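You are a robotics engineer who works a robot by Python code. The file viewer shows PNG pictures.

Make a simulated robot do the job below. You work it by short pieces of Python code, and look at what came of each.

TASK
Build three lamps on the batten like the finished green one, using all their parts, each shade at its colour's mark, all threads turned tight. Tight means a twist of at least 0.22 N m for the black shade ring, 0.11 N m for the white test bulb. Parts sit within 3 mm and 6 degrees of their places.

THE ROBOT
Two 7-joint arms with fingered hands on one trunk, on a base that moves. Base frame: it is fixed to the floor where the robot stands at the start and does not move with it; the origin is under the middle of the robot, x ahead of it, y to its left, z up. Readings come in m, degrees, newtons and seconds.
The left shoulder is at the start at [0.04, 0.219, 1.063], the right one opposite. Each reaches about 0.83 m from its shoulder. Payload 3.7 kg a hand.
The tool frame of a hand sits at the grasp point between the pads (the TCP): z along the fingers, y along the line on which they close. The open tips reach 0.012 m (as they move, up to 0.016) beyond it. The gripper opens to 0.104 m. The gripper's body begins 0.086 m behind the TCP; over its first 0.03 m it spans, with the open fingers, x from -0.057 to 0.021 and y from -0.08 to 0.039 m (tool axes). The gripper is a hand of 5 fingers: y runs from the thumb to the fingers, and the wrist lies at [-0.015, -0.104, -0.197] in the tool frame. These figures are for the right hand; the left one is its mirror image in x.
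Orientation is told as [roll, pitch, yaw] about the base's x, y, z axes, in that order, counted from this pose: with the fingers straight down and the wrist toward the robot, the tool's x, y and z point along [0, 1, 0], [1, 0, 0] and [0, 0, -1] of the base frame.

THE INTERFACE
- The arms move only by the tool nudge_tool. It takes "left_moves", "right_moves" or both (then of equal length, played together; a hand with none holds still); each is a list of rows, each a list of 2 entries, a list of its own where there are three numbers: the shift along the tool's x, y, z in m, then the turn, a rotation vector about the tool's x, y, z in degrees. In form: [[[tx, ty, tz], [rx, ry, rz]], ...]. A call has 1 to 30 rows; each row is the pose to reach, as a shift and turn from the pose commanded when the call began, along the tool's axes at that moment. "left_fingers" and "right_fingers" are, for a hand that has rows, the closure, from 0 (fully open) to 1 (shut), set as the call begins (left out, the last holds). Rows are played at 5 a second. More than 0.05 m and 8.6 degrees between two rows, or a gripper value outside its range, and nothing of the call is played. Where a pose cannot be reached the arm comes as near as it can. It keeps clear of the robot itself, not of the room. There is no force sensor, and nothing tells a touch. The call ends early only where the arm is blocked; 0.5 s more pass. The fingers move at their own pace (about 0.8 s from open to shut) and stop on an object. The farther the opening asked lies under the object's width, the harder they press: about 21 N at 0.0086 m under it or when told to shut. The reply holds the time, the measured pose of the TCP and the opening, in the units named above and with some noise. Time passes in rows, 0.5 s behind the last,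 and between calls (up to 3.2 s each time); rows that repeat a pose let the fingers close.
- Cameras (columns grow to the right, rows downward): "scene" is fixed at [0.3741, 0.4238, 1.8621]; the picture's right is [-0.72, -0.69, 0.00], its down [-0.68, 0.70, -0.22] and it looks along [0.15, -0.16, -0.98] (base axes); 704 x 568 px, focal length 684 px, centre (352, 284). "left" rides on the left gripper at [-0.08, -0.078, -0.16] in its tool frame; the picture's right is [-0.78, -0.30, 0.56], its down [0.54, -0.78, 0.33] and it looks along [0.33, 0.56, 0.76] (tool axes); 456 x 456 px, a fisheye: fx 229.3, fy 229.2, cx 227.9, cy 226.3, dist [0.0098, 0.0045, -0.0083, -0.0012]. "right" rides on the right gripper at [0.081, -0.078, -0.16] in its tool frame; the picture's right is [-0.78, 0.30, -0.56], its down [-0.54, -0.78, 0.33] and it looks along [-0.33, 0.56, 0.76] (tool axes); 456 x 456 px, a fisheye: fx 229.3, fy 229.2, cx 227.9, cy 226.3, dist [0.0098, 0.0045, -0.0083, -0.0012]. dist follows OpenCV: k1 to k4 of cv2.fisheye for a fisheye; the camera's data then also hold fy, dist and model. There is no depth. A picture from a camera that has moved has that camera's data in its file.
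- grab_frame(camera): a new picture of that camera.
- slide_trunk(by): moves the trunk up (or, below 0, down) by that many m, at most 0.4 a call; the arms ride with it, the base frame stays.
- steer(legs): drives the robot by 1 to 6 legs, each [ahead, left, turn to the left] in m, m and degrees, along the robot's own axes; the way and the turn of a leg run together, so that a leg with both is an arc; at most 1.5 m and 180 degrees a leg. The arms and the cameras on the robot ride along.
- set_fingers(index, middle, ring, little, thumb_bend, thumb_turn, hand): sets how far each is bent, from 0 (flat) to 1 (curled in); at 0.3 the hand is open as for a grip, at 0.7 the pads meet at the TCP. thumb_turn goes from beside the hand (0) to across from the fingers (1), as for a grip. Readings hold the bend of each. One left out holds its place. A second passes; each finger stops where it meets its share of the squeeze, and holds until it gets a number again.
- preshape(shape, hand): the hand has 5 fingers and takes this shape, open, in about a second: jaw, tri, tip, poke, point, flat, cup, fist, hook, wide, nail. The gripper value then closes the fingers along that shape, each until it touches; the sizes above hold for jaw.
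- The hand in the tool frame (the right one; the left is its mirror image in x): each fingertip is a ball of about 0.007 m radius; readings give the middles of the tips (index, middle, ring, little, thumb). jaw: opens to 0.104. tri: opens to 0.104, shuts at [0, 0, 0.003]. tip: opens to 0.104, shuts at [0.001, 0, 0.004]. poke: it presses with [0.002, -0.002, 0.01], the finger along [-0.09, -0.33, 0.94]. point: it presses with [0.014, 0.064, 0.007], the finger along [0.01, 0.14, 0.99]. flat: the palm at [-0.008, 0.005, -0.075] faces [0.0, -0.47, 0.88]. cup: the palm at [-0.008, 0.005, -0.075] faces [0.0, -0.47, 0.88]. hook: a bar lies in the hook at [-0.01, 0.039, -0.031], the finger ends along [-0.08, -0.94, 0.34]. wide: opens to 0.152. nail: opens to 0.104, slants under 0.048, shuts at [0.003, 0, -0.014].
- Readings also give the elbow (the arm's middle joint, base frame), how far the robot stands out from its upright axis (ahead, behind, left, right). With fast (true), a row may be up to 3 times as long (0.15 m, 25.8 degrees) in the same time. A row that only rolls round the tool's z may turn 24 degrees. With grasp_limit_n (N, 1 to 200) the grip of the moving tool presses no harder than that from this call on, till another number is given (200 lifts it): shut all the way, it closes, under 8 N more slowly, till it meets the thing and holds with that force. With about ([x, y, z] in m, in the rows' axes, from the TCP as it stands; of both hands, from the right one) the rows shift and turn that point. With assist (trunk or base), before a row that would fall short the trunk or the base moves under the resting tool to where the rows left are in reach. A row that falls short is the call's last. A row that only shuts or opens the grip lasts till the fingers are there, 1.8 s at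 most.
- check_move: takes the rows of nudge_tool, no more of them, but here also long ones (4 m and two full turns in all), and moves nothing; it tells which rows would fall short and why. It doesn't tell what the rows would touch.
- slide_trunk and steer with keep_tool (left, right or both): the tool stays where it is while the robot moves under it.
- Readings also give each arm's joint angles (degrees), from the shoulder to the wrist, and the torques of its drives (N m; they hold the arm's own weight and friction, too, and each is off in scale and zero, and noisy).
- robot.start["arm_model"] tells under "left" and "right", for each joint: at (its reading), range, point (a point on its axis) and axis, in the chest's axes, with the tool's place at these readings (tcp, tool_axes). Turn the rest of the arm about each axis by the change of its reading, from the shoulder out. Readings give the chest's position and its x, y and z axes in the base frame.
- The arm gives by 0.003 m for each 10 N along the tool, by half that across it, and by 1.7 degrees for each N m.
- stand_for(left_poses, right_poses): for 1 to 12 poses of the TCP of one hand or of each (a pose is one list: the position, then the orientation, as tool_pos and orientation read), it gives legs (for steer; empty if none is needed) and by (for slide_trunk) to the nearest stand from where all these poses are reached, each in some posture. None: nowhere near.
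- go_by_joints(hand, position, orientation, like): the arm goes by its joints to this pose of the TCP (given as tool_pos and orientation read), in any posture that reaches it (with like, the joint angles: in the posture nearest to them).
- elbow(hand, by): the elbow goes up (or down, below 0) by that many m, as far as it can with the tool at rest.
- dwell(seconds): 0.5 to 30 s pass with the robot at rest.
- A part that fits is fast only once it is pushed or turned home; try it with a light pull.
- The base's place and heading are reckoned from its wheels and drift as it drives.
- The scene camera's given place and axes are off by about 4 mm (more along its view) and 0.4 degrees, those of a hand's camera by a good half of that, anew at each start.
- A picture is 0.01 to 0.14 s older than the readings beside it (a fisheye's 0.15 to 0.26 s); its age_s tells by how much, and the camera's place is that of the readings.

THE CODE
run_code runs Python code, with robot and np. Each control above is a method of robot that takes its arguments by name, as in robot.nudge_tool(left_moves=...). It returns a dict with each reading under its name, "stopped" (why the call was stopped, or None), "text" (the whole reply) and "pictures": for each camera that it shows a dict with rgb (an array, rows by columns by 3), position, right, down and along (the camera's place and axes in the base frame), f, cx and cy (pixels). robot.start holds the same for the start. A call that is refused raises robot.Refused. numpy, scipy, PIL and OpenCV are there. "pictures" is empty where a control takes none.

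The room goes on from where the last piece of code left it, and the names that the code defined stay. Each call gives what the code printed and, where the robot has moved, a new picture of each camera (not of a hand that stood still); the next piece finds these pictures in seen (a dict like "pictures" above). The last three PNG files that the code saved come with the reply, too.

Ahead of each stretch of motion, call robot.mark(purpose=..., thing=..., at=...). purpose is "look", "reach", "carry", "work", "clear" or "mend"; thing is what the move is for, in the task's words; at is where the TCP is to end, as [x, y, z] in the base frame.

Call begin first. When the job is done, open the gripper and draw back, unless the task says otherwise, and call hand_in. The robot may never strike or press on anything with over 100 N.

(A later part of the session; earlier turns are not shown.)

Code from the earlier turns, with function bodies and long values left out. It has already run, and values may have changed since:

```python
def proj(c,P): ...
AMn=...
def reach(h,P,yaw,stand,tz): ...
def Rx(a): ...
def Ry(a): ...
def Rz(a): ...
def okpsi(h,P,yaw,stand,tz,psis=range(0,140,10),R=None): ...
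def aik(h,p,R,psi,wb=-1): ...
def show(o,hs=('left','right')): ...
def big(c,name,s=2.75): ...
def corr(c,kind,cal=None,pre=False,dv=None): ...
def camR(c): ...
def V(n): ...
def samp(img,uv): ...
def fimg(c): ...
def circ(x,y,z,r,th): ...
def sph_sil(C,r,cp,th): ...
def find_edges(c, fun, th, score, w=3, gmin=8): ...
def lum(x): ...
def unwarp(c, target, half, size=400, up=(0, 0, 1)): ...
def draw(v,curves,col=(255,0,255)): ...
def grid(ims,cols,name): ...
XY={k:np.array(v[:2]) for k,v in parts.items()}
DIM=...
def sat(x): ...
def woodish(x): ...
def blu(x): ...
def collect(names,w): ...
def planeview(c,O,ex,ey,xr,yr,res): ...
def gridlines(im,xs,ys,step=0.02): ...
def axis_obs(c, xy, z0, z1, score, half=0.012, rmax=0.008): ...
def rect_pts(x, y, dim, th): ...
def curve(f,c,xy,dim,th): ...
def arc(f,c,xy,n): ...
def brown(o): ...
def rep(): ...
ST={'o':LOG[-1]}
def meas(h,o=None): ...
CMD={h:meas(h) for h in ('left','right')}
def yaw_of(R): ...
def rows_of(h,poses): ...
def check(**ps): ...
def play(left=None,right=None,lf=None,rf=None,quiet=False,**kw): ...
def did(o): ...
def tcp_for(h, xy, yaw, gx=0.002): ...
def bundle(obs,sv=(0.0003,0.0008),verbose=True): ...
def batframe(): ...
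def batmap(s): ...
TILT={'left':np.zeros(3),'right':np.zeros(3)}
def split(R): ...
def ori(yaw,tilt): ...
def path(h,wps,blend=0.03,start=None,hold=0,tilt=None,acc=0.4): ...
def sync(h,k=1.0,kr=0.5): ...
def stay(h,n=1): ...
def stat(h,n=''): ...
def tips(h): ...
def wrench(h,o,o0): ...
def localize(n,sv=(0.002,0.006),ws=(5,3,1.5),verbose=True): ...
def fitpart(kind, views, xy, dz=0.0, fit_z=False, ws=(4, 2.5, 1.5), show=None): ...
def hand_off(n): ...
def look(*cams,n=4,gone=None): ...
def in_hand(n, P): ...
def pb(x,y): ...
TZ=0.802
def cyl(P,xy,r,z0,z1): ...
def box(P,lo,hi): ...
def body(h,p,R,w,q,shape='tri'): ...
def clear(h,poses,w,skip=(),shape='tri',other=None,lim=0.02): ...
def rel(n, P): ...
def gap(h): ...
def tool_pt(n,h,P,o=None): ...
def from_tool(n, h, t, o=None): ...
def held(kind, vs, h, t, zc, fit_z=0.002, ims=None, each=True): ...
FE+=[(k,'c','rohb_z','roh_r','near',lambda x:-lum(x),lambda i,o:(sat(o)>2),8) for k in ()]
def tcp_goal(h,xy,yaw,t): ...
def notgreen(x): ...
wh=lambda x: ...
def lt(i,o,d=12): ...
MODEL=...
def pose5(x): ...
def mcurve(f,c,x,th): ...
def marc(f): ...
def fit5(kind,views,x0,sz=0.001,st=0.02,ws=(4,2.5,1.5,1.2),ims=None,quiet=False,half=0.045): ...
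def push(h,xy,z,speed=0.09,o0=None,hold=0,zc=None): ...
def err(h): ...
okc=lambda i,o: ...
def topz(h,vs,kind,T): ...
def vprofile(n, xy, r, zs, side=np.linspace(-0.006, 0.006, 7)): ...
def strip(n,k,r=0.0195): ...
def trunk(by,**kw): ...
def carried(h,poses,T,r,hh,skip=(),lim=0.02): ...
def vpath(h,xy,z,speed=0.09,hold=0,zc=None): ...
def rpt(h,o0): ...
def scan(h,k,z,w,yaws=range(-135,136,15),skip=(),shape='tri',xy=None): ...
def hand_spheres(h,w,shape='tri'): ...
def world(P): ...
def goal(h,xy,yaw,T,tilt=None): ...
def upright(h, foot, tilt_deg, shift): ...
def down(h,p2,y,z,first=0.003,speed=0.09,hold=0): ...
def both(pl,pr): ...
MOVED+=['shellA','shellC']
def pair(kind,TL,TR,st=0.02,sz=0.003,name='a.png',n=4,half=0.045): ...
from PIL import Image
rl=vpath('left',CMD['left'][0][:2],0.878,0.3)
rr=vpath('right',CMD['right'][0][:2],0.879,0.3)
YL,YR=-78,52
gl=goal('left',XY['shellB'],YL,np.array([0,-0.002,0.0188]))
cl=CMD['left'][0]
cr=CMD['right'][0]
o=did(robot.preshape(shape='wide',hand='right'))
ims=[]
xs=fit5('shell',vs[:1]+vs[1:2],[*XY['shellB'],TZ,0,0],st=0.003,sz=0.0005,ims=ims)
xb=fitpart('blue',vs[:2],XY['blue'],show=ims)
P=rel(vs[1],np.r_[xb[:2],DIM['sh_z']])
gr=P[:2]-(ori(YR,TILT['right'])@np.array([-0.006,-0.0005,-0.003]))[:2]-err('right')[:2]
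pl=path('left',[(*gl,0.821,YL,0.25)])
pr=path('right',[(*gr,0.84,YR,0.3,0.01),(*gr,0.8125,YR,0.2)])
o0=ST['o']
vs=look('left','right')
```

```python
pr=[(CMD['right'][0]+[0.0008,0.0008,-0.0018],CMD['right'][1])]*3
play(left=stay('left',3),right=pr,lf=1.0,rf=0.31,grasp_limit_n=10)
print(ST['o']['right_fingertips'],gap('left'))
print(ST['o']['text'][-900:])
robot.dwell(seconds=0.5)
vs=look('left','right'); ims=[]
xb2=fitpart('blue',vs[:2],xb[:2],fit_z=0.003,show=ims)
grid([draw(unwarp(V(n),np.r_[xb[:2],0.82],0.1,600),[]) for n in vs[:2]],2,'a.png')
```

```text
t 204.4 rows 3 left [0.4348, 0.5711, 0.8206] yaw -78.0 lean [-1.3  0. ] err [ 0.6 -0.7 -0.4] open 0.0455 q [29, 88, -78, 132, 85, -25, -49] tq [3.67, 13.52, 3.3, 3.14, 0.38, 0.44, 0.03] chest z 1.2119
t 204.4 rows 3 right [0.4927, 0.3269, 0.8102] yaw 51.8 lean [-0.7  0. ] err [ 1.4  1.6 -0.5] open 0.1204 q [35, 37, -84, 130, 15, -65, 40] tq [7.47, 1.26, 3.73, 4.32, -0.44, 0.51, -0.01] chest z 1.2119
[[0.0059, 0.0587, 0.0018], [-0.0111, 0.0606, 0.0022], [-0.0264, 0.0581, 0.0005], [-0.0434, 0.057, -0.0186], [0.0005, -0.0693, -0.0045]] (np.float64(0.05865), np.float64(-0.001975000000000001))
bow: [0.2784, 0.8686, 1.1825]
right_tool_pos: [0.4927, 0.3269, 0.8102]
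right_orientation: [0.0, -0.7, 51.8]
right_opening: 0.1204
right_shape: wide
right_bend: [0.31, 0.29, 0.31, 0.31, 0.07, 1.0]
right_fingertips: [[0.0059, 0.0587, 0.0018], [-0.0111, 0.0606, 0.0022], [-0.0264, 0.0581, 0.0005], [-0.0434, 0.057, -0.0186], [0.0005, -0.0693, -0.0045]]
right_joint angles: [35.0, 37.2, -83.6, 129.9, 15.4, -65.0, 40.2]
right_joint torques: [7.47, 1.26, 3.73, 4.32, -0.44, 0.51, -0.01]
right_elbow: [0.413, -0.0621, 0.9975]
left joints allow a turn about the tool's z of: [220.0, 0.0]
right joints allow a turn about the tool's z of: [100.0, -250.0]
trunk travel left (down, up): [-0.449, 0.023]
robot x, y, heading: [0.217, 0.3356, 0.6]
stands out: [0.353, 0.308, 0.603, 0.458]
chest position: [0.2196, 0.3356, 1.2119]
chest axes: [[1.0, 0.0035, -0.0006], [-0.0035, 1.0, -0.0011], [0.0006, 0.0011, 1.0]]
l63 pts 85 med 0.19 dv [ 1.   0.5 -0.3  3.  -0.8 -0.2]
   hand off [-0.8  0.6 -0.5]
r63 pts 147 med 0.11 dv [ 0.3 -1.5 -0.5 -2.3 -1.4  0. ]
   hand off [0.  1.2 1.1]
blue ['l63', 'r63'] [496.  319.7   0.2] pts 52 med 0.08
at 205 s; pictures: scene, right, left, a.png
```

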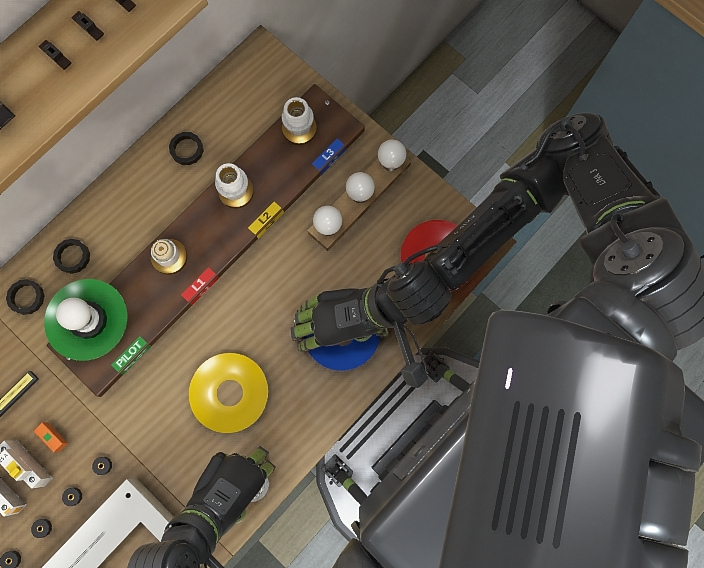

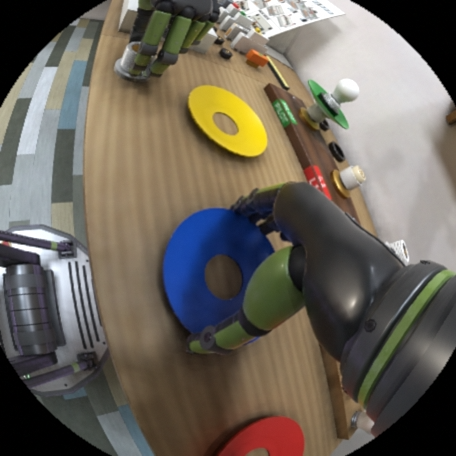

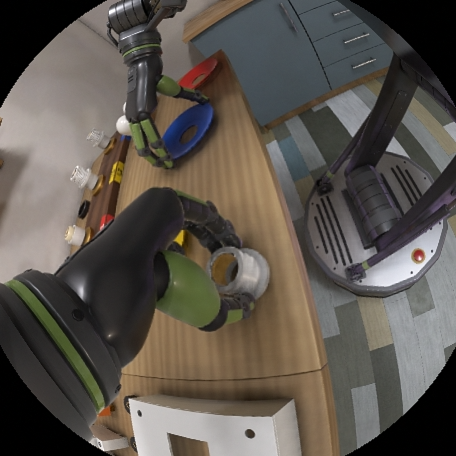

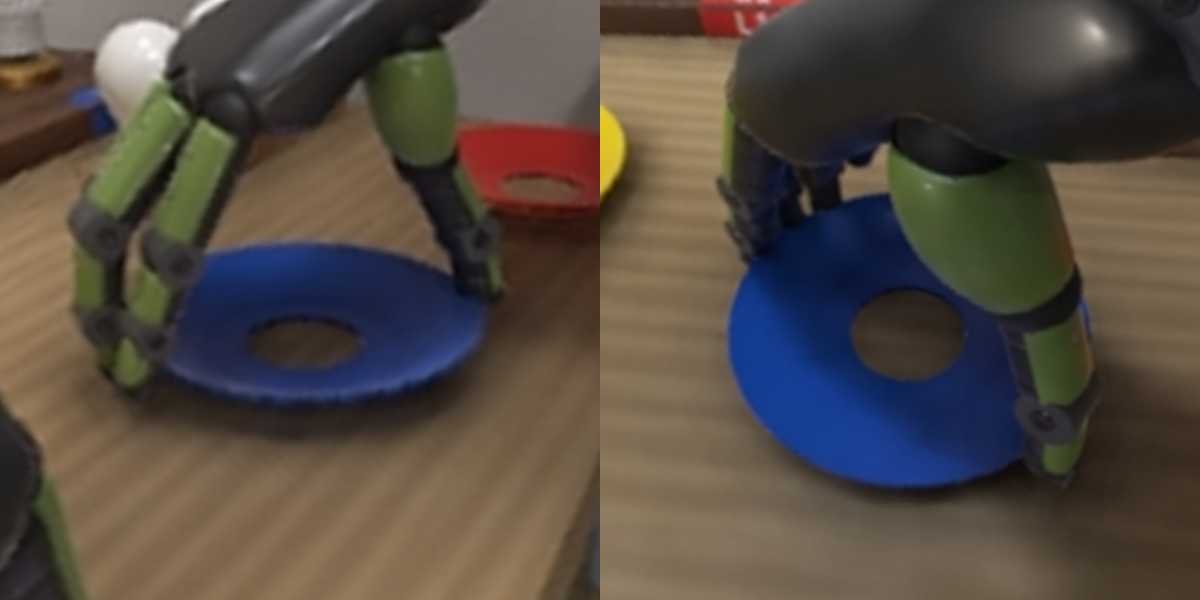

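```python
o=robot.grab_frame(camera='right')
print([k for k in o if k not in('text','pictures')])
for k in ('time','left_opening','left_fingertips','right_opening','right_fingertips','right_bend','right_tool_pos','left_tool_pos'): print(k,o.get(k))
print(wrench('right',o,o0)[0].round(1) if 'right_joint angles' in o else '')
print(tool_pt(vs[1],'right',np.r_[xb2[:2],DIM['sh_z']+xb2[2]]).round(4))
grid([draw(unwarp(V(vs[0]),np.r_[0.535,0.372,0.815],0.04,600),[]),draw(unwarp(V(vs[0]),np.r_[0.455,0.272,0.815],0.04,600),[]),draw(unwarp(V(vs[1]),np.r_[0.535,0.372,0.815],0.04,600),[]),draw(unwarp(V(vs[1]),np.r_[0.455,0.272,0.815],0.04,600),[])],2,'a.png')
```

```text
['stopped', 'taken']
time None
left_opening None
left_fingertips None
right_opening None
right_fingertips None
right_bend None
right_tool_pos None
left_tool_pos None

[-0.0078 -0.0041 -0.0048]
at 205 s; pictures: a.png
```

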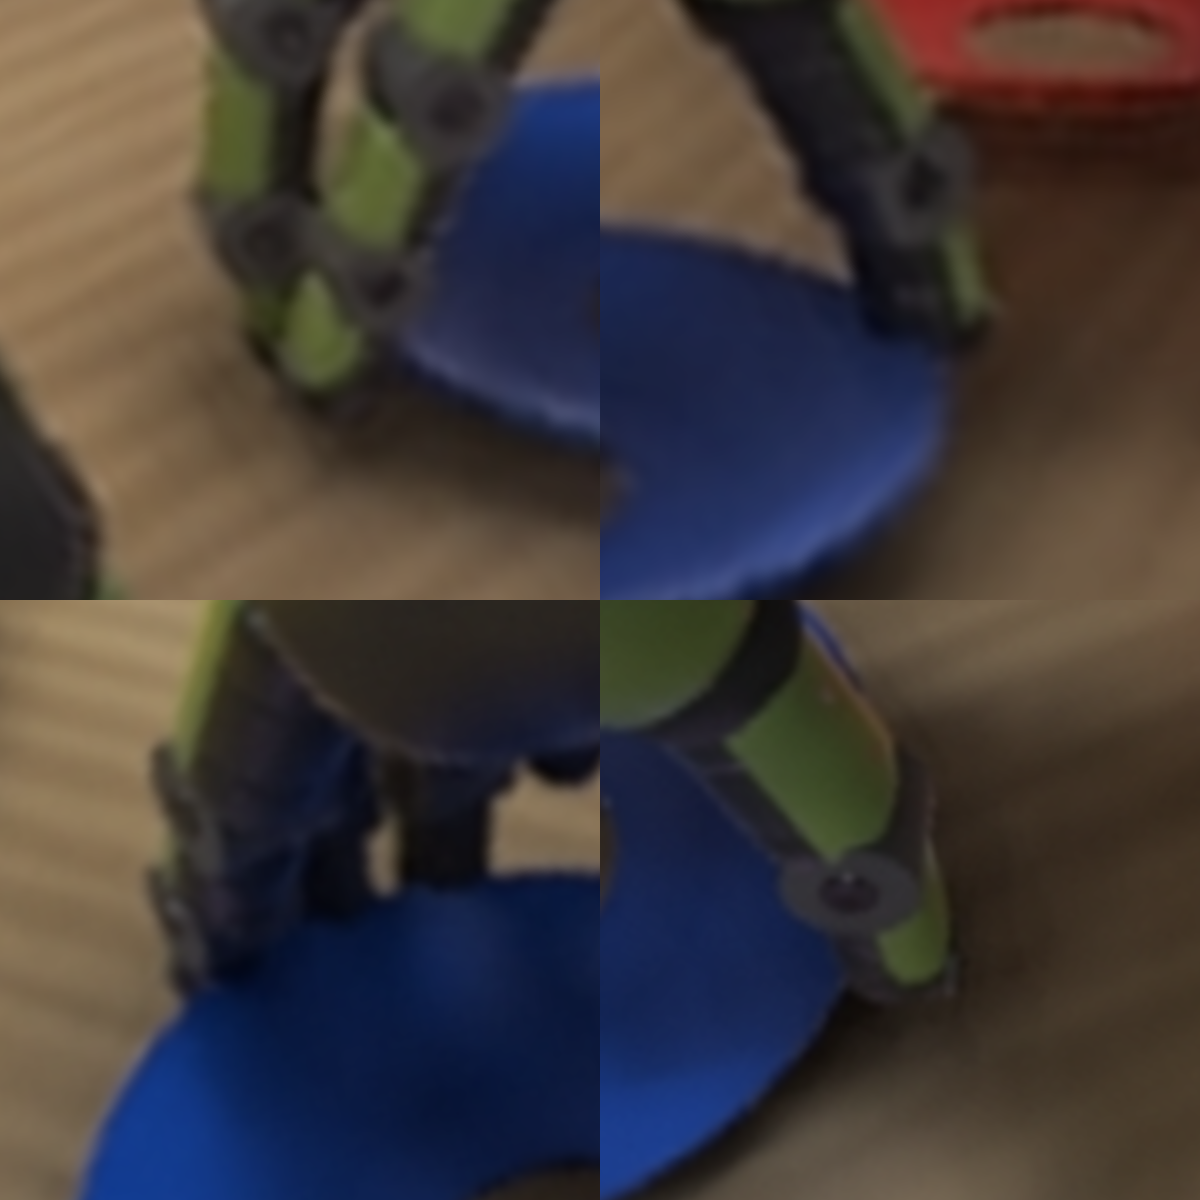

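```python
robot.mark(purpose='carry',thing='white sleeve and blue shade',at=[*XY['L1'],0.88])
pl=path('left',[(*CMD['left'][0][:2],0.85,YL,0.2)],acc=0.15); pr=path('right',[(*CMD['right'][0][:2],0.826,YR,0.12)],acc=0.1)
play(left=pl,right=pr)
print(ST['o']['right_fingertips'],gap('left'))
def dk(ci,co): return np.ones(len(ci),bool)
print([ (f[0],)+tuple(f[1:6])+(f[7],) for f in FE if f[0]=='blue'])
vs=look('left','right'); 
grid([draw(unwarp(V(n),np.r_[xb[:2],0.83],0.1,600),[]) for n in vs[:2]],2,'a.png')
```

```text
t 206.4 rows 5 left [0.4331, 0.573, 0.8517] yaw -78.0 lean [-1.3  0.1] err [-1.1  1.2  1.7] open 0.0315 q [31, 92, -76, 136, 88, -27, -49] tq [3.39, 12.76, 3.3, 2.93, 0.48, 0.48, -0.04] chest z 1.2115
t 206.4 rows 5 right [0.4922, 0.3265, 0.8256] yaw 51.8 lean [-0.7  0. ] err [ 0.9  1.2 -0.4] open 0.1157 q [37, 37, -84, 132, 17, -67, 41] tq [8.18, 1.55, 3.49, 4.34, -0.43, 0.71, -0.06] chest z 1.2115
[[0.0061, 0.0507, 0.005], [-0.0111, 0.0555, 0.0045], [-0.0269, 0.0563, 0.001], [-0.0423, 0.0545, -0.0178], [0.0007, -0.0565, 0.0003]] (np.float64(0.04585), np.float64(-0.002175))
[('blue', 'c', 'sh_z', 'sh_r', 'all', <function <lambda> at 0x7f67f9151da0>, 64), ('blue', 'c', 'shh_z', 'shh_r', 'all', <function <lambda> at 0x7f67f9151a80>, 24)]
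l64 pts 73 med 0.15 dv [-0.3  0.  -0.7  0.6 -3.3 -0.5]
   hand off [-0.1  0.3  0.7]
r64 pts 144 med 0.1 dv [ 0.7 -2.2 -0.5  1.1 -0.7  0.1]
   hand off [0.4 1.7 1.5]
at 207 s; pictures: scene, right, left, a.png
```

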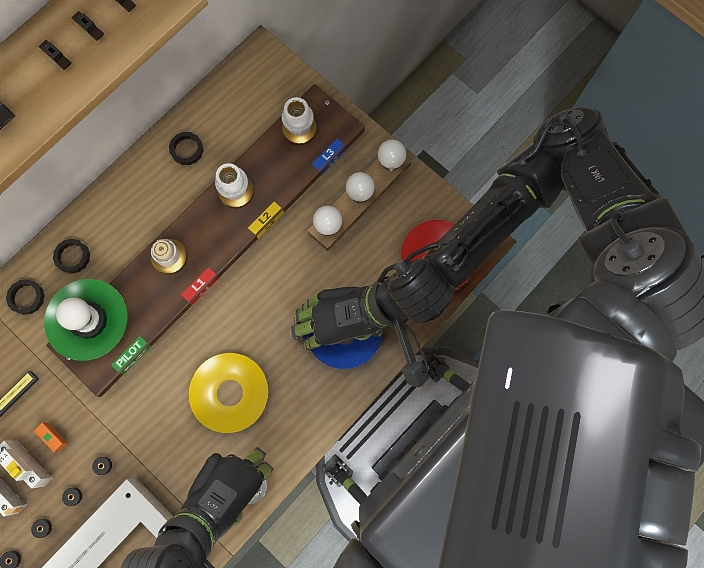

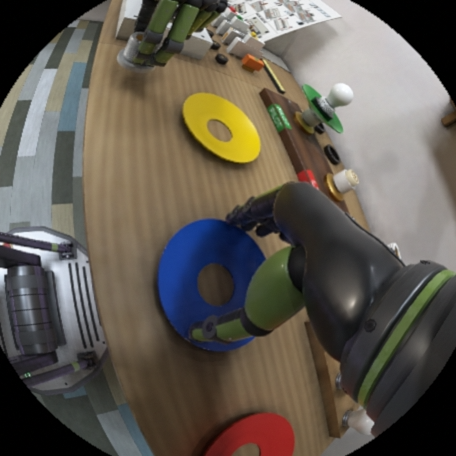

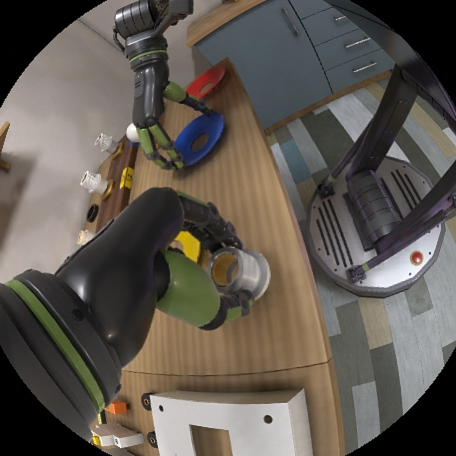

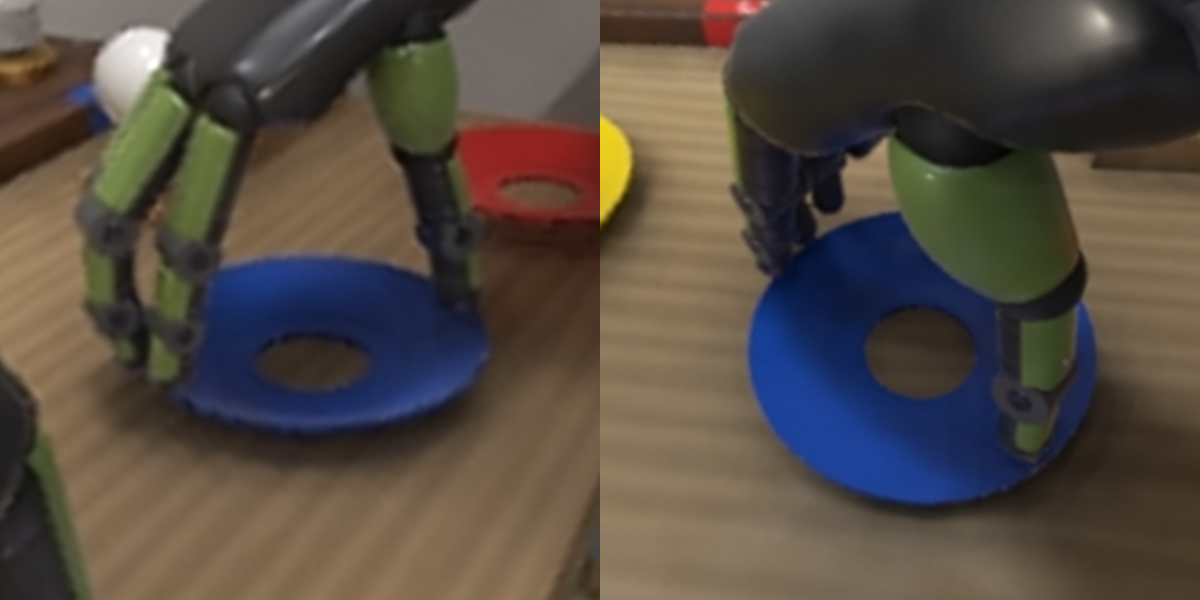

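```python
for col in ('blue','red','yellow'):
    fs=[f for f in FE if f[0]==col]
    MODEL[col]=[('c',DIM['sh_z']-TZ,DIM['sh_r'],'all',fs[0][5],fs[0][6]),('c',DIM['shh_z']-TZ,DIM['shh_r'],'all',fs[1][5],fs[1][6])]
ims=[]
x=fit5('blue',vs[:2],[0.494,0.316,TZ,0,0],st=0.1,sz=0.005,ws=(8,6,4,2.5,1.5,1.2),ims=ims,half=0.08)
grid(ims,2,'a.png')
print(tool_pt(vs[1],'right',x[:3]+[0,0,0.0135]).round(4))
print(ST['o']['right_bend'])
print(robot.start['text'][-1500:])
```

```text
blue ['l64', 'r64'] foot [494.5 314.7 802.7] tilt [0.7 0.3] sd [1.1 0.4 1.1] [1.1 1.1] pts 33 med 0.07
[-0.0101 -0.0097  0.0107]
[0.35, 0.33, 0.32, 0.33, 0.36, 1.0]
time: 0.0
left_tool_pos: [0.402, 0.3099, 1.0768]
left_orientation: [-0.2, 0.0, 0.0]
left_opening: 0.1037
left_shape: jaw
left_bend: [0.3, 0.3, 0.3, 0.3, 0.3, 0.97]
left_fingertips: [[-0.0054, 0.0578, 0.0038], [0.0111, 0.0587, 0.004], [0.0285, 0.0603, -0.0001], [0.0431, 0.0567, -0.0189], [0.0, -0.0593, 0.0018]]
left_joint angles: [-2.5, 118.3, 30.9, 118.0, 104.1, -69.8, 42.1]
left_joint torques: [5.53, 14.2, 4.59, -3.1, -0.51, 0.52, 0.0]
left_elbow: [0.0637, 0.4916, 1.222]
right_tool_pos: [0.4256, -0.0092, 1.066]
right_orientation: [0.0, 0.0, 0.0]
right_opening: 0.1035
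right_shape: jaw
right_bend: [0.3, 0.3, 0.3, 0.3, 0.3, 0.97]
right_fingertips: [[0.0061, 0.058, 0.003], [-0.0109, 0.0587, 0.0036], [-0.028, 0.0588, 0.0005], [-0.0431, 0.0571, -0.0188], [-0.0003, -0.0581, 0.0028]]
right_joint angles: [110.2, 19.0, -72.3, 106.7, -102.2, 105.7, -96.5]
right_joint torques: [13.21, 0.26, 5.63, -2.39, -0.74, -0.08, 0.02]
right_elbow: [0.3258, -0.3041, 1.1765]
trunk travel left (down, up): [-0.3, 0.171]
robot x, y, heading: [0.0015, 0.0038, 0.0]
stands out: [0.502, 0.399, 0.574, 0.367]
chest position: [0.0008, 0.0014, 1.0609]
chest axes: [[1.0, 0.0, -0.0009], [0.0, 1.0, -0.0014], [0.0009, 0.0014, 1.0]]
at 207 s; pictures: a.png
```

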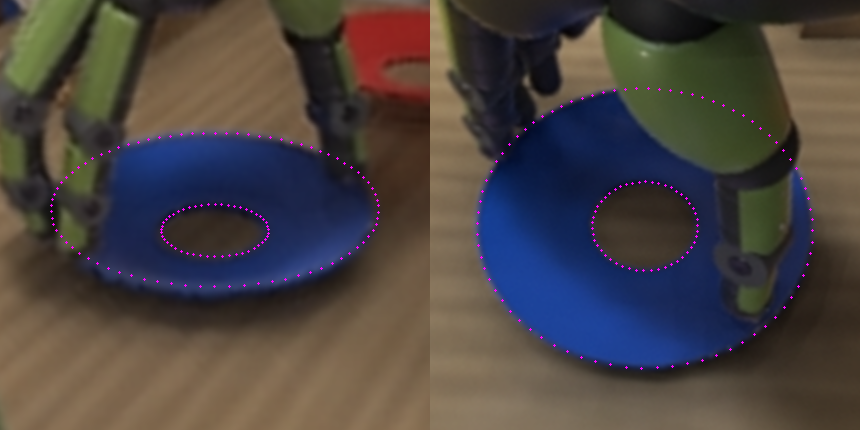

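```python
ims=[]
x63=fit5('blue',['l63','r63'],[0.496,0.3197,TZ,0,0],st=0.1,sz=0.005,ws=(4,2.5,1.5,1.2),ims=ims,half=0.08)
vs=look('left','right','scene')
xb=fit5('blue',vs,[0.4945,0.3147,TZ,0,0],st=0.1,sz=0.005,ws=(4,2.5,1.5,1.2),half=0.08)
P=from_tool(vs[0],'left',np.array([0.0016,-0.003,0.0184]))
xs=fit5('shell',vs[:2],[*P,0,0],st=0.03,sz=0.003,ims=ims)
TL=tool_pt(vs[0],'left',xs[:3]); print(TL.round(4))
grid(ims,2,'a.png')
print(tool_pt(vs[1],'right',xb[:3]+[0,0,0.0135]).round(4))
```

```text
blue ['l63', 'r63'] foot [495.8 319.5 802.5] tilt [ 0.6 -0.2] sd [1.3 0.6 1.2] [1.  0.9] pts 32 med 0.07
l65 pts 74 med 0.16 dv [-0.4 -0.  -0.8  0.8 -3.4 -0.4]
   hand off [-0.1  0.4  0.8]
r65 pts 146 med 0.1 dv [ 0.5 -2.1 -0.3  1.  -0.7  0.1]
   hand off [0.4 1.7 1.2]
blue ['l65', 'r65', 's65'] foot [495.9 315.4 801.7] tilt [ 0.2 -1.1] sd [0.5 0.2 0.6] [0.5 0.7] pts 58 med 0.12
shell ['l65', 'r65'] foot [432.7 576.4 830.3] tilt [0.7 1.6] sd [0.3 0.3 0.2] [0.8 0.6] pts 111 med 0.25
[-0.0002 -0.0039  0.0226]
[-0.0108 -0.0083  0.0115]
at 209 s; pictures: a.png
```

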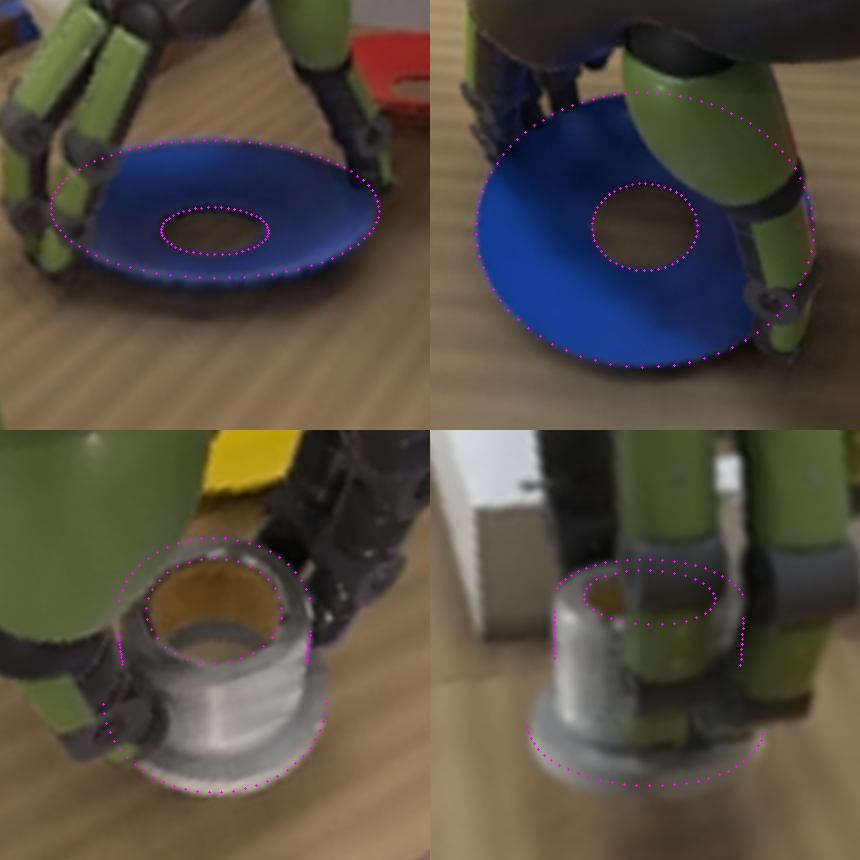

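```python
MOVED.append('shellB')
robot.mark(purpose='mend',thing='blue shade',at=[xb[0],xb[1],0.8085])
P=rel(vs[1],xb[:3]+[0,0,0.0135]); TILT['right']=np.array([-1.5,0,0])
gr=P[:2]-(ori(YR,TILT['right'])@np.array([-0.006,0.0005,-0.005]))[:2]
play(right=stay('right'),rf=0.06,quiet=True); print(ST['o']['right_fingertips'])
YL=-45; gl=goal('left',XY['L1'],YL,TL); cl=CMD['left'][0]
pl=path('left',[(cl[0]+0.02,cl[1]-0.01,0.89,-76,0.6,0.03),(gl[0]-0.04,gl[1]+0.015,0.93,-48,0.9,0.04),(*gl,0.903,YL,0.4)])
pr=path('right',[(*gr,0.823,YR,0.2,0.006),(*gr,0.8085,YR,0.12)])
clear('left',pl,0.04,other=pr,lim=0.04); carried('left',pl,TL,0.025,0.033)
robot.mark(purpose='carry',thing='white sleeve',at=[*gl,0.903])
play(left=pl,right=pr)
o0=ST['o']
did(robot.dwell(seconds=0.5))
vs=look('left','right'); ims=[]
xb=fit5('blue',vs,xb,st=0.02,sz=0.001,half=0.08,ims=ims)
print('shade in tool',tool_pt(vs[1],'right',xb[:3]+[0,0,0.0135]).round(4),ST['o']['right_fingertips'])
P=from_tool(vs[0],'left',TL); print(P)
xs=fit5('shell',vs[:2],[*P,0,0],st=0.03,sz=0.003,ims=ims)
print(tool_pt(vs[0],'left',xs[:3]).round(4), XY['L1'])
grid(ims,2,'a.png')
```

```text
[[0.0063, 0.0775, -0.0093], [-0.0107, 0.0783, -0.0086], [-0.0279, 0.0792, -0.0125], [-0.0443, 0.0732, -0.0333], [0.0, -0.0789, -0.0109]]
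left 14 rows; near: {'L1': (21, 13, 19)} ik 0.0 q [59, 33, -65, 88, 62, -57, 3]
  load near: {'L1': (7, 13)}
t 214.0 rows 14 left [0.7732, 0.4206, 0.9039] yaw -45.0 lean [-1.5 -0. ] err [-1.6 -0.6  0.9] open 0.031 q [60, 34, -67, 89, 63, -56, 5] tq [13.21, 3.93, 5.36, 2.61, 0.07, 0.74, -0.02] chest z 1.2121
t 214.0 rows 14 right [0.4912, 0.3174, 0.8078] yaw 51.9 lean [-1.5 -0.2] err [ 0.5  0.6 -0.7] open 0.1428 q [35, 39, -84, 130, 14, -63, 41] tq [8.37, 0.83, 3.49, 4.42, -0.39, 0.59, -0.04] chest z 1.2121
l66 pts 176 med 0.18 dv [-0.3 -0.3 -0.4  0.9  4.2  0.3]
   hand off [-0.  -0.2  0.6]
r66 pts 133 med 0.12 dv [ 0.8 -1.6  1.2 -3.  -1.  -1. ]
   hand off [1.4 1.5 0.1]
blue ['l66', 'r66'] foot [496.  315.7 801.7] tilt [ 0.2 -1.2] sd [0.8 0.5 0.8] [0.8 0.8] pts 29 med 0.08
shade in tool [-0.0045  0.0001 -0.0075] [[0.0063, 0.0775, -0.0093], [-0.0119, 0.0782, -0.0093], [-0.0279, 0.0792, -0.0125], [-0.046, 0.0739, -0.0335], [0.0, -0.0789, -0.0109]]
[0.7702 0.4224 0.8814]
shell ['l66', 'r66'] foot [773.6 424.3 880.3] tilt [-0.2  1.9] sd [0.4 0.3 0.3] [0.6 0.7] pts 94 med 0.21
[ 0.0035 -0.003   0.0237] [0.7722 0.4246]
at 215 s; pictures: scene, right, left, a.png
```

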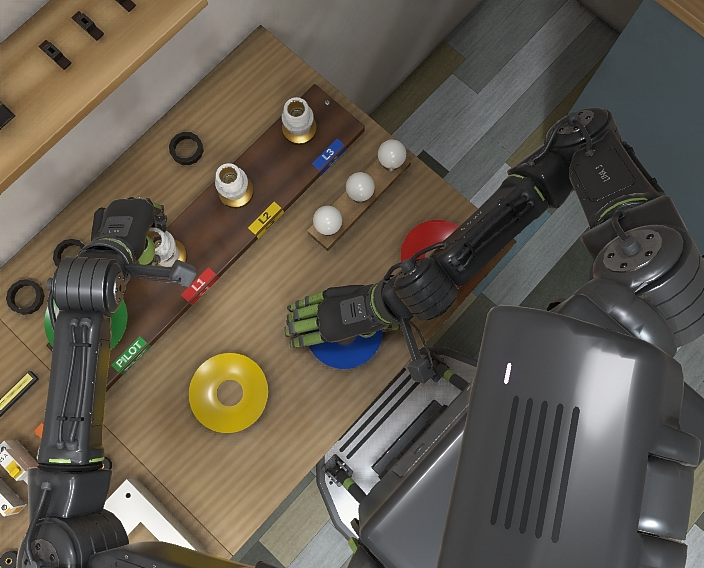

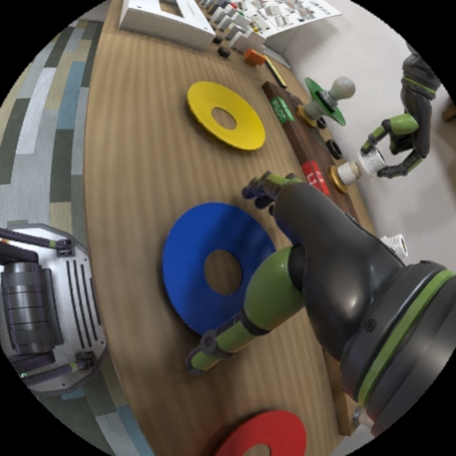

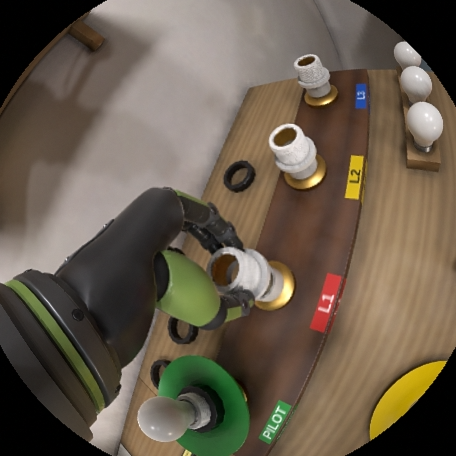

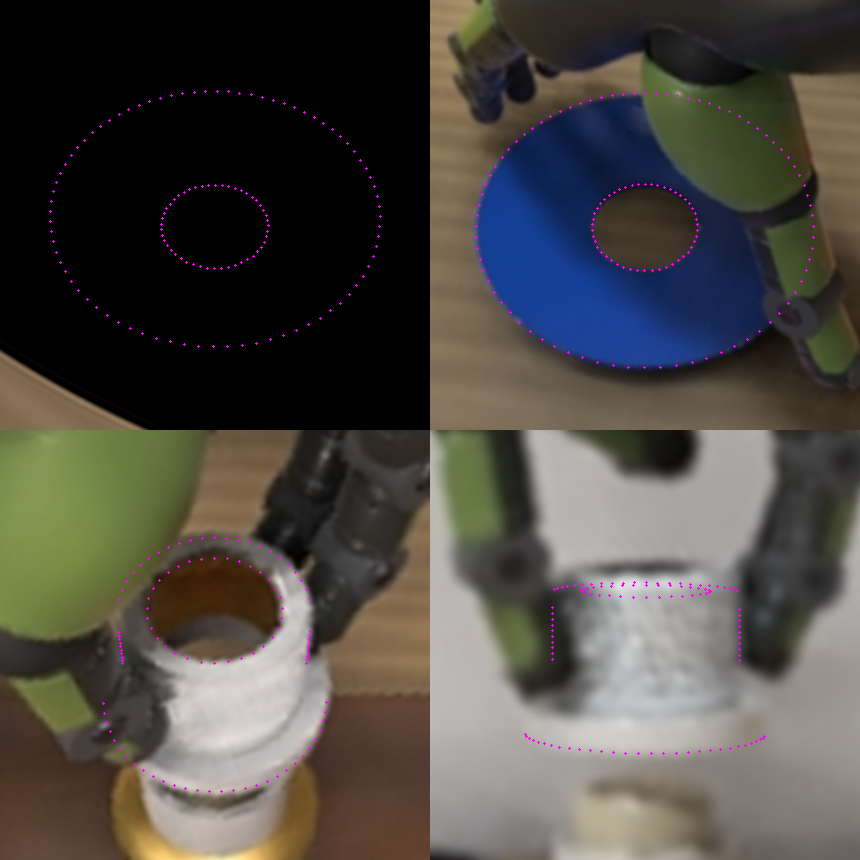

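```python
ims=[]
P=from_tool(vs[0],'left',np.array([0.0016,-0.0035,0.0195])); print(P)
xs=fit5('shell',vs[:2],[*P,0,0],st=0.02,sz=0.0005,ims=ims,ws=(2.5,1.5,1.2))
TL=tool_pt(vs[0],'left',xs[:3]); print(TL.round(4), XY['L1'])
for n in vs[:2]:
    v=unwarp(V(n),np.r_[XY['L1'],0.875],0.05,430)
    ims.append(draw(v,[circ(*XY['L1'],z,r,np.linspace(0,6.28,30)) for z,r in ((0.871,0.0142),(0.8605,0.0195),(0.8265,0.0274))]+[mcurve(f,V(n),xs,marc(f)) for f in MODEL['shell']]))
grid(ims,2,'a.png')
```

```text
[0.7718 0.4234 0.8845]
shell ['l66', 'r66'] foot [771.2 424.9 884.8] tilt [0.2 1.2] sd [0.3 0.3 0.3] [0.6 0.6] pts 76 med 0.2
[ 0.0022 -0.005   0.0192] [0.7722 0.4246]
at 215 s; pictures: a.png
```

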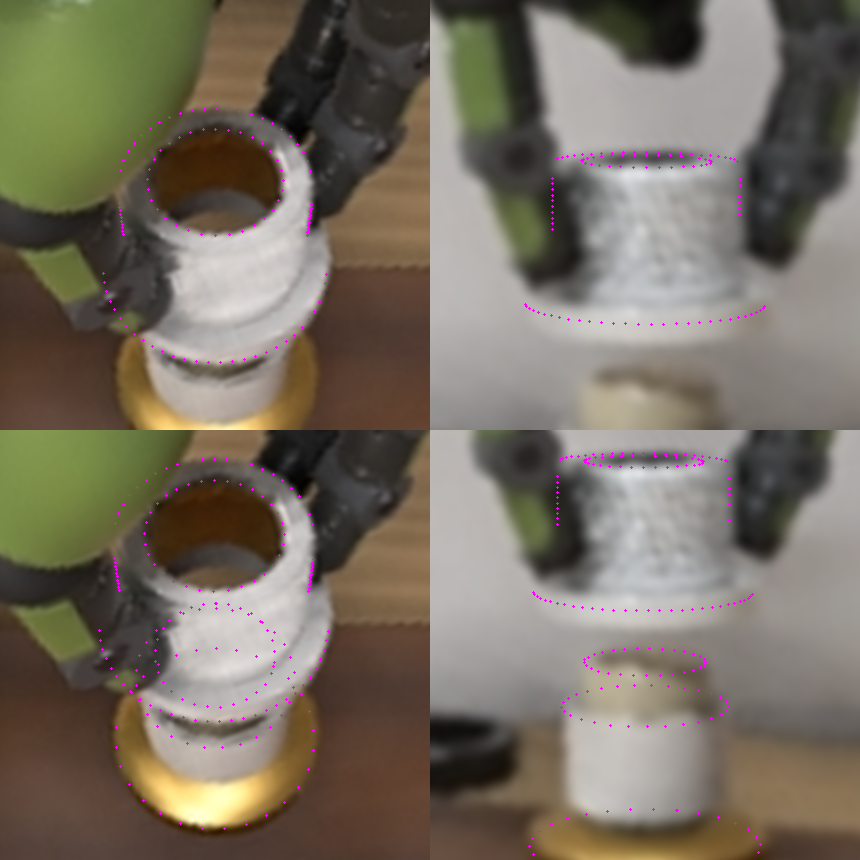

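```python
robot.mark(purpose='reach',thing='blue shade',at=[*gr,0.8085])
play(right=stay('right'),rf=0.33,grasp_limit_n=12); print(ST['o']['right_fingertips'],ST['o']['right_bend'])
robot.mark(purpose='carry',thing='white sleeve',at=[*XY['L1'],0.881])
gl=CMD['left'][0][:2]+[0.0006,-0.0006]
oL=ST['o']
play(left=vpath('left',gl,0.8795,0.1),grasp_limit_n=21,quiet=True); rpt('left',oL)
print(ST['o']['right_fingertips'],ST['o']['right_bend'],ST['o']['right_opening'])
vs=look('left','right'); ims=[]
xb2=fit5('blue',vs[1:],xb,st=0.05,sz=0.001,half=0.08,ims=ims)
print('shade in tool',tool_pt(vs[1],'right',xb2[:3]+[0,0,0.0135]).round(4))
P=from_tool(vs[0],'left',TL); print(P)
xs=fit5('shell',vs[:2],[*P,0,0],st=0.02,sz=0.001,ims=ims,ws=(2.5,1.5,1.2))
grid(ims,2,'a.png')
```

```text
t 215.6 rows 1 right [0.4918, 0.3177, 0.8102] yaw 51.9 lean [-1.6 -0.2] err [1.1 0.9 1.7] open 0.1175 q [35, 39, -84, 131, 14, -63, 41] tq [6.93, 2.46, 2.89, 3.21, -0.41, 0.22, -0.01] chest z 1.2122
[[0.0062, 0.0594, 0.0017], [-0.0114, 0.0594, 0.0032], [-0.0275, 0.0556, 0.0009], [-0.0427, 0.0532, -0.0168], [0.0004, -0.0695, -0.0043]] [0.29, 0.3, 0.33, 0.34, 0.04, 1.0]
  left t 217.3 at [0.7731, 0.421, 0.8822] err [-2.3  0.4  2.7] lean [-1.7  0.1] F [ 1.  -2.6  2.6] gap [ 0.044  -0.0024]
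[[0.0056, 0.0589, 0.0014], [-0.0114, 0.0594, 0.0032], [-0.0275, 0.0565, -0.0003], [-0.0427, 0.0532, -0.0168], [-0.0002, -0.0676, -0.0042]] [0.3, 0.3, 0.32, 0.35, 0.27, 1.0] 0.1207
l67 pts 172 med 0.19 dv [ 0.5 -0.4  0.4 -0.5  4.7 -3.4]
   hand off [-0.1 -0.6 -0.5]
r67 pts 131 med 0.12 dv [ 0.8 -1.5 -0.2 -0.9 -1.  -0.9]
   hand off [0.6 1.1 1.1]
blue ['r67'] foot [494.9 311.3 801.7] tilt [ 0.1 -1. ] sd [1.3 0.6 0.9] [1.4 1.4] pts 24 med 0.08
shade in tool [-0.0064 -0.0035 -0.0053]
[0.7706 0.4247 0.8619]
shell ['l67', 'r67'] foot [772.2 424.4 862.3] tilt [0.3 0.9] sd [0.6 0.3 0.7] [0.6 0.7] pts 66 med 0.19
at 217 s; pictures: scene, right, left, a.png
```

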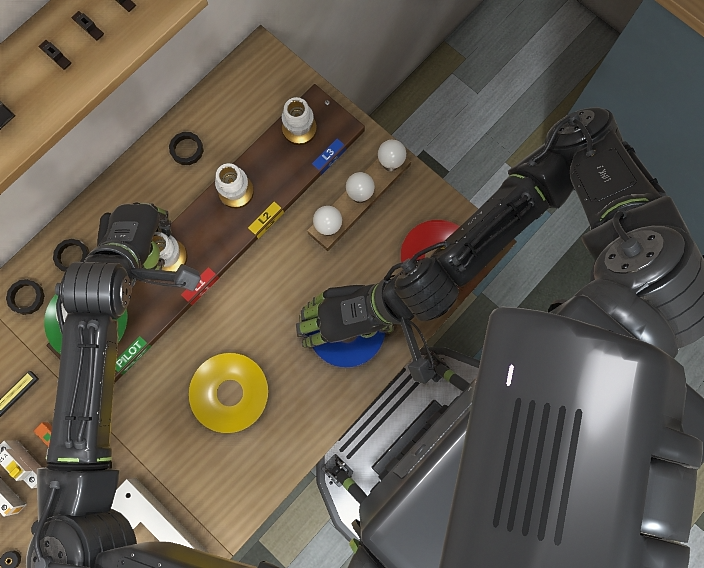

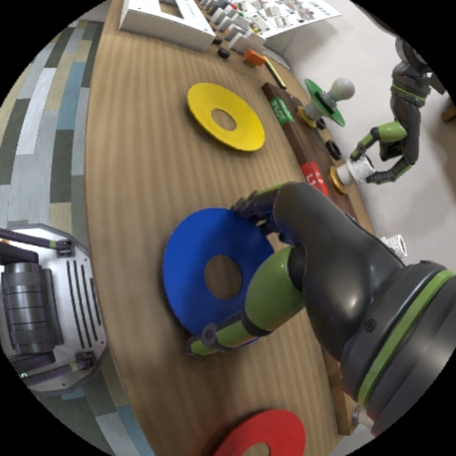

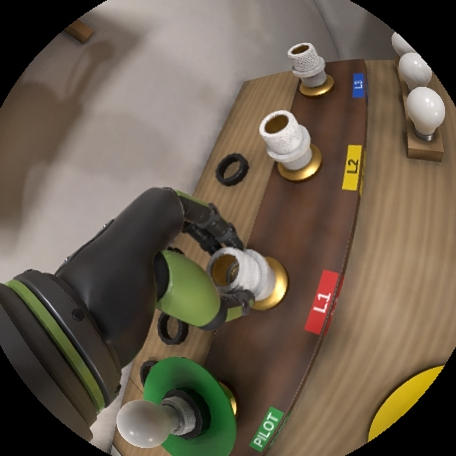

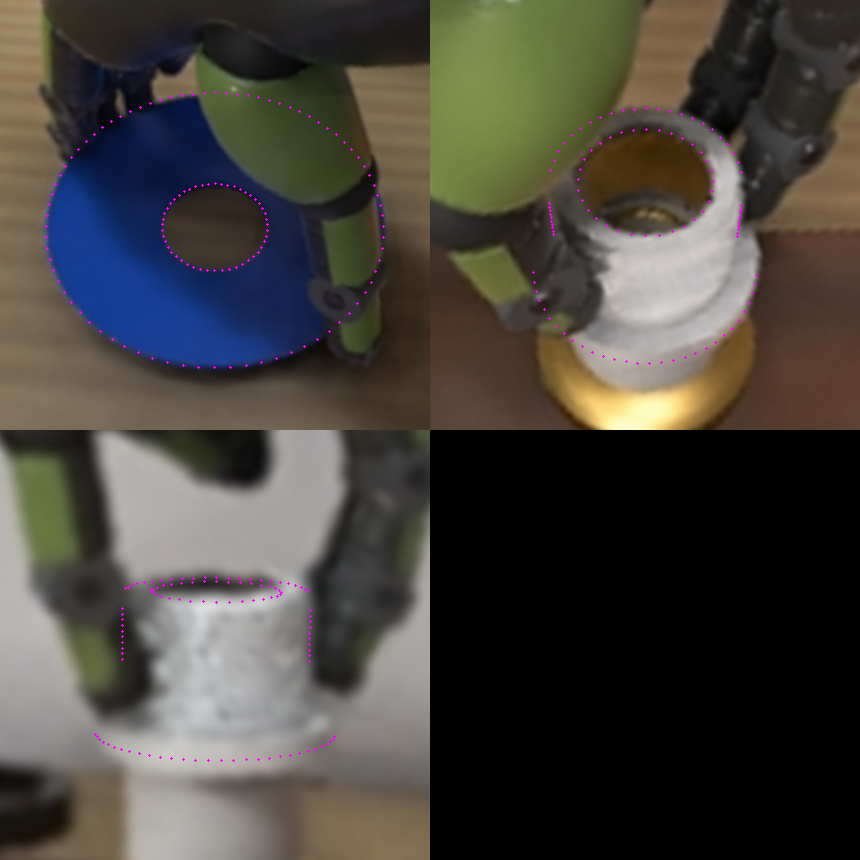

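```python
robot.mark(purpose='work',thing='white sleeve',at=[*XY['L1'],0.877])
gl=CMD['left'][0][:2]+[-0.001,0]
pl=vpath('left',gl,0.846,0.15); pr=path('right',[(*CMD['right'][0][:2],0.822,YR,0.07)],acc=0.1)
play(left=pl,right=pr,quiet=True); rpt('left',oL); stat('right')
print(ST['o']['right_fingertips'],ST['o']['right_bend'],ST['o']['right_opening'])
vs=look('left','right'); ims=[]
P=from_tool(vs[1],'right',np.array([-0.0064,-0.0035,0.0082]))
xb2=fit5('blue',vs[1:],[*P,0,0],st=0.1,sz=0.005,half=0.08,ims=ims,ws=(6,4,2.5,1.5,1.2))
print('shade in tool',tool_pt(vs[1],'right',xb2[:3]+[0,0,0.0135]).round(4))
xs=fit5('shell',vs[:2],[*XY['L1'],0.8615,0,0],st=0.02,sz=0.001,ims=ims,ws=(2.5,1.5,1.2))
grid(ims,2,'a.png')
```

```text
left t 219.8 at [0.7759, 0.419, 0.8763] err [ 1.5 -1.6 30.3] lean [-2.6  0.4] F [-6.3  3.1 33.9] gap [ 0.0451 -0.0045]
t 219.8 rows  right [0.4907, 0.3173, 0.8222] yaw 51.9 lean [-1.5 -0.5] err [0.  0.5 0.2] open 0.0974 q [36, 39, -84, 132, 16, -64, 40] tq [8.14, 0.72, 3.86, 4.53, -0.56, 0.6, 0.04] chest z 1.2117
[[0.0059, 0.0569, 0.0033], [-0.0113, 0.0578, 0.0043], [-0.0282, 0.0578, -0.0002], [-0.0427, 0.0556, -0.0182], [0.0009, -0.0595, 0.0017]] [0.31, 0.31, 0.31, 0.32, 0.33, 0.97] 0.0974
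l68 pts 159 med 0.19 dv [-2.2  1.   0.1  2.   4.6 -2.8]
   hand off [1.5 1.7 0.8]
r68 pts 135 med 0.13 dv [ 1.2 -1.2  1.2  0.4 -0.1  2.9]
   hand off [1.7 1.1 0.2]
blue ['r68'] foot [483.3 298.  812.7] tilt [-2.7  1.2] sd [3.3 1.6 4.8] [3.1 3.5] pts 19 med 0.08
shade in tool [-0.0056 -0.0216 -0.0044]
shell ['l68', 'r68'] foot [770.5 424.9 862.6] tilt [0.4 1.1] sd [0.3 0.3 0.3] [0.6 0.6] pts 99 med 0.17
at 220 s; pictures: scene, right, left, a.png
```

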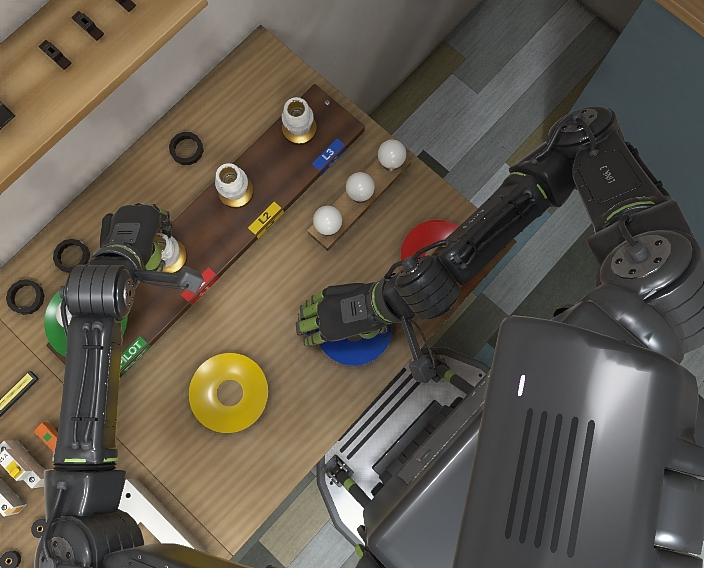

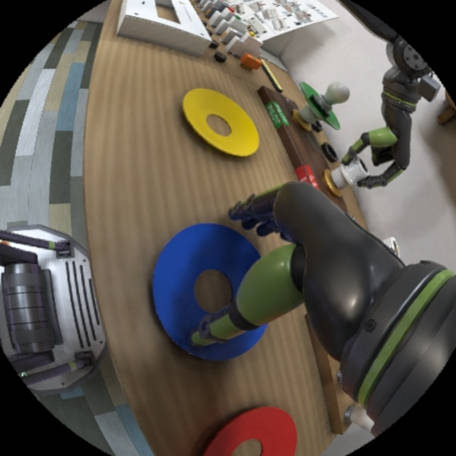

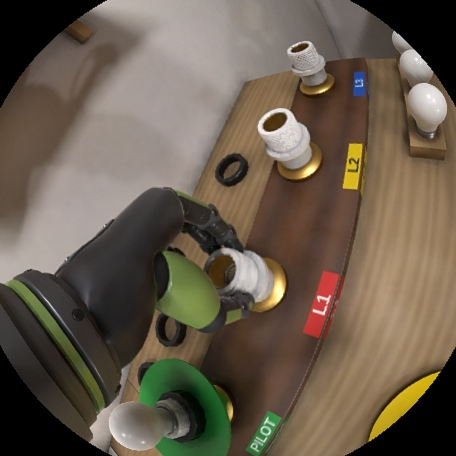

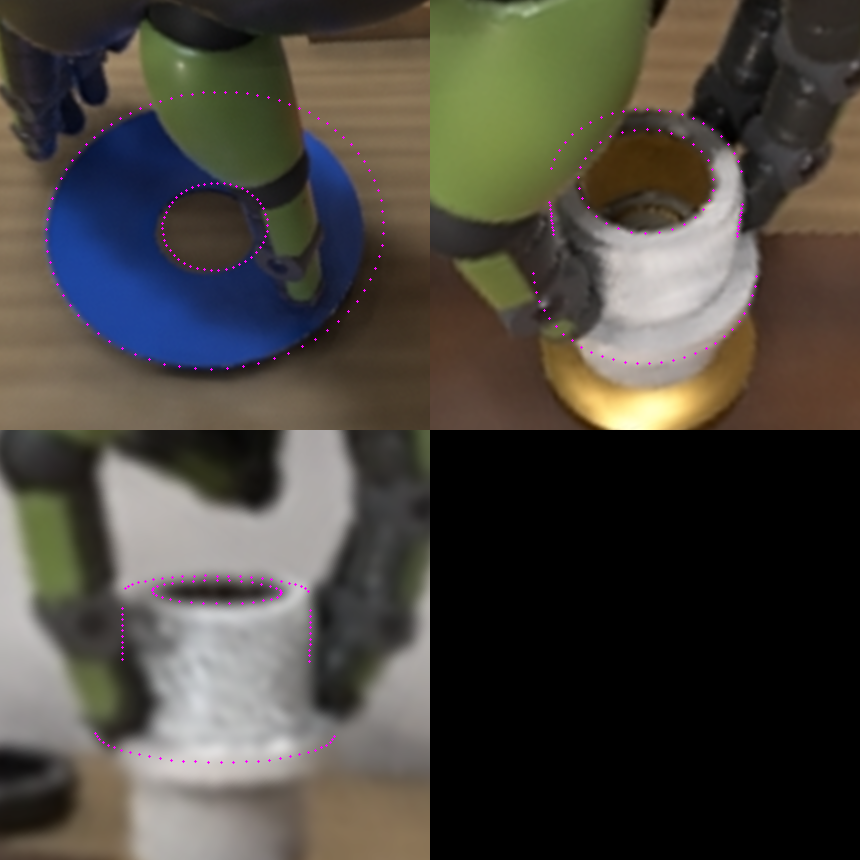

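```python
import cv2
vs=look('scene'); 
xb=fit5('blue',['r68',vs[0]],[0.485,0.299,TZ,0,0],st=0.005,sz=0.0005,half=0.08,ws=(8,6,4,2.5,1.5,1.2))
def toolplane(n,p,R,x,yr=(-0.1,0.1),zr=(-0.07,0.03),s=5000,marks=()):
    c=V(n); ys=np.arange(yr[0],yr[1],1/s); zs=np.arange(zr[0],zr[1],1/s); Y,Z=np.meshgrid(ys,zs)
    P=p+np.stack([np.full_like(Y,x),Y,Z],-1).reshape(-1,3)@R.T; uv=proj(c,P).reshape(*Y.shape,2).astype(np.float32)
    im=cv2.remap(c['rgb'],uv[...,0],uv[...,1],cv2.INTER_CUBIC); im=(255*(im/255.)**0.6).astype(np.uint8)
    for t in marks: cv2.circle(im,(int((t[1]-yr[0])*s),int((t[2]-zr[0])*s)),int(0.007*s),(255,0,255),1)
    return im
data={'l62':([0.4903,0.3239,0.8118],-0.6,[[0.0054,0.0765,-0.009],[0.0005,-0.0781,-0.0098]]),
      'l63':([0.4927,0.3269,0.8102],-0.7,[[0.0059,0.0587,0.0018],[0.0005,-0.0693,-0.0045]]),
      'l65':([0.4922,0.3265,0.8256],-0.7,[[0.0061,0.0507,0.005],[0.0007,-0.0565,0.0003]])}
rows=[]
for n,(p,l,mk) in data.items():
    R=ori(51.8,np.array([l,0,0])); p=np.array(p)+[0.001,0.0015,0]
    a=toolplane(n,p,R,0.0,yr=(-0.11,0.0),zr=(-0.06,0.02),marks=mk); b=toolplane(n,p,R,0.006,yr=(0.0,0.11),zr=(-0.06,0.02),marks=mk)
    rows.append(np.hstack([a,b]))
Image.fromarray(np.vstack(rows)).save('a.png')
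```

```text
blue ['r68', 's69'] foot [488.1 301.4 801.9] tilt [-0.  -0.1] sd [0.3 0.2 0.3] [0.3 0.3] pts 55 med 0.07
at 220 s; pictures: a.png
```

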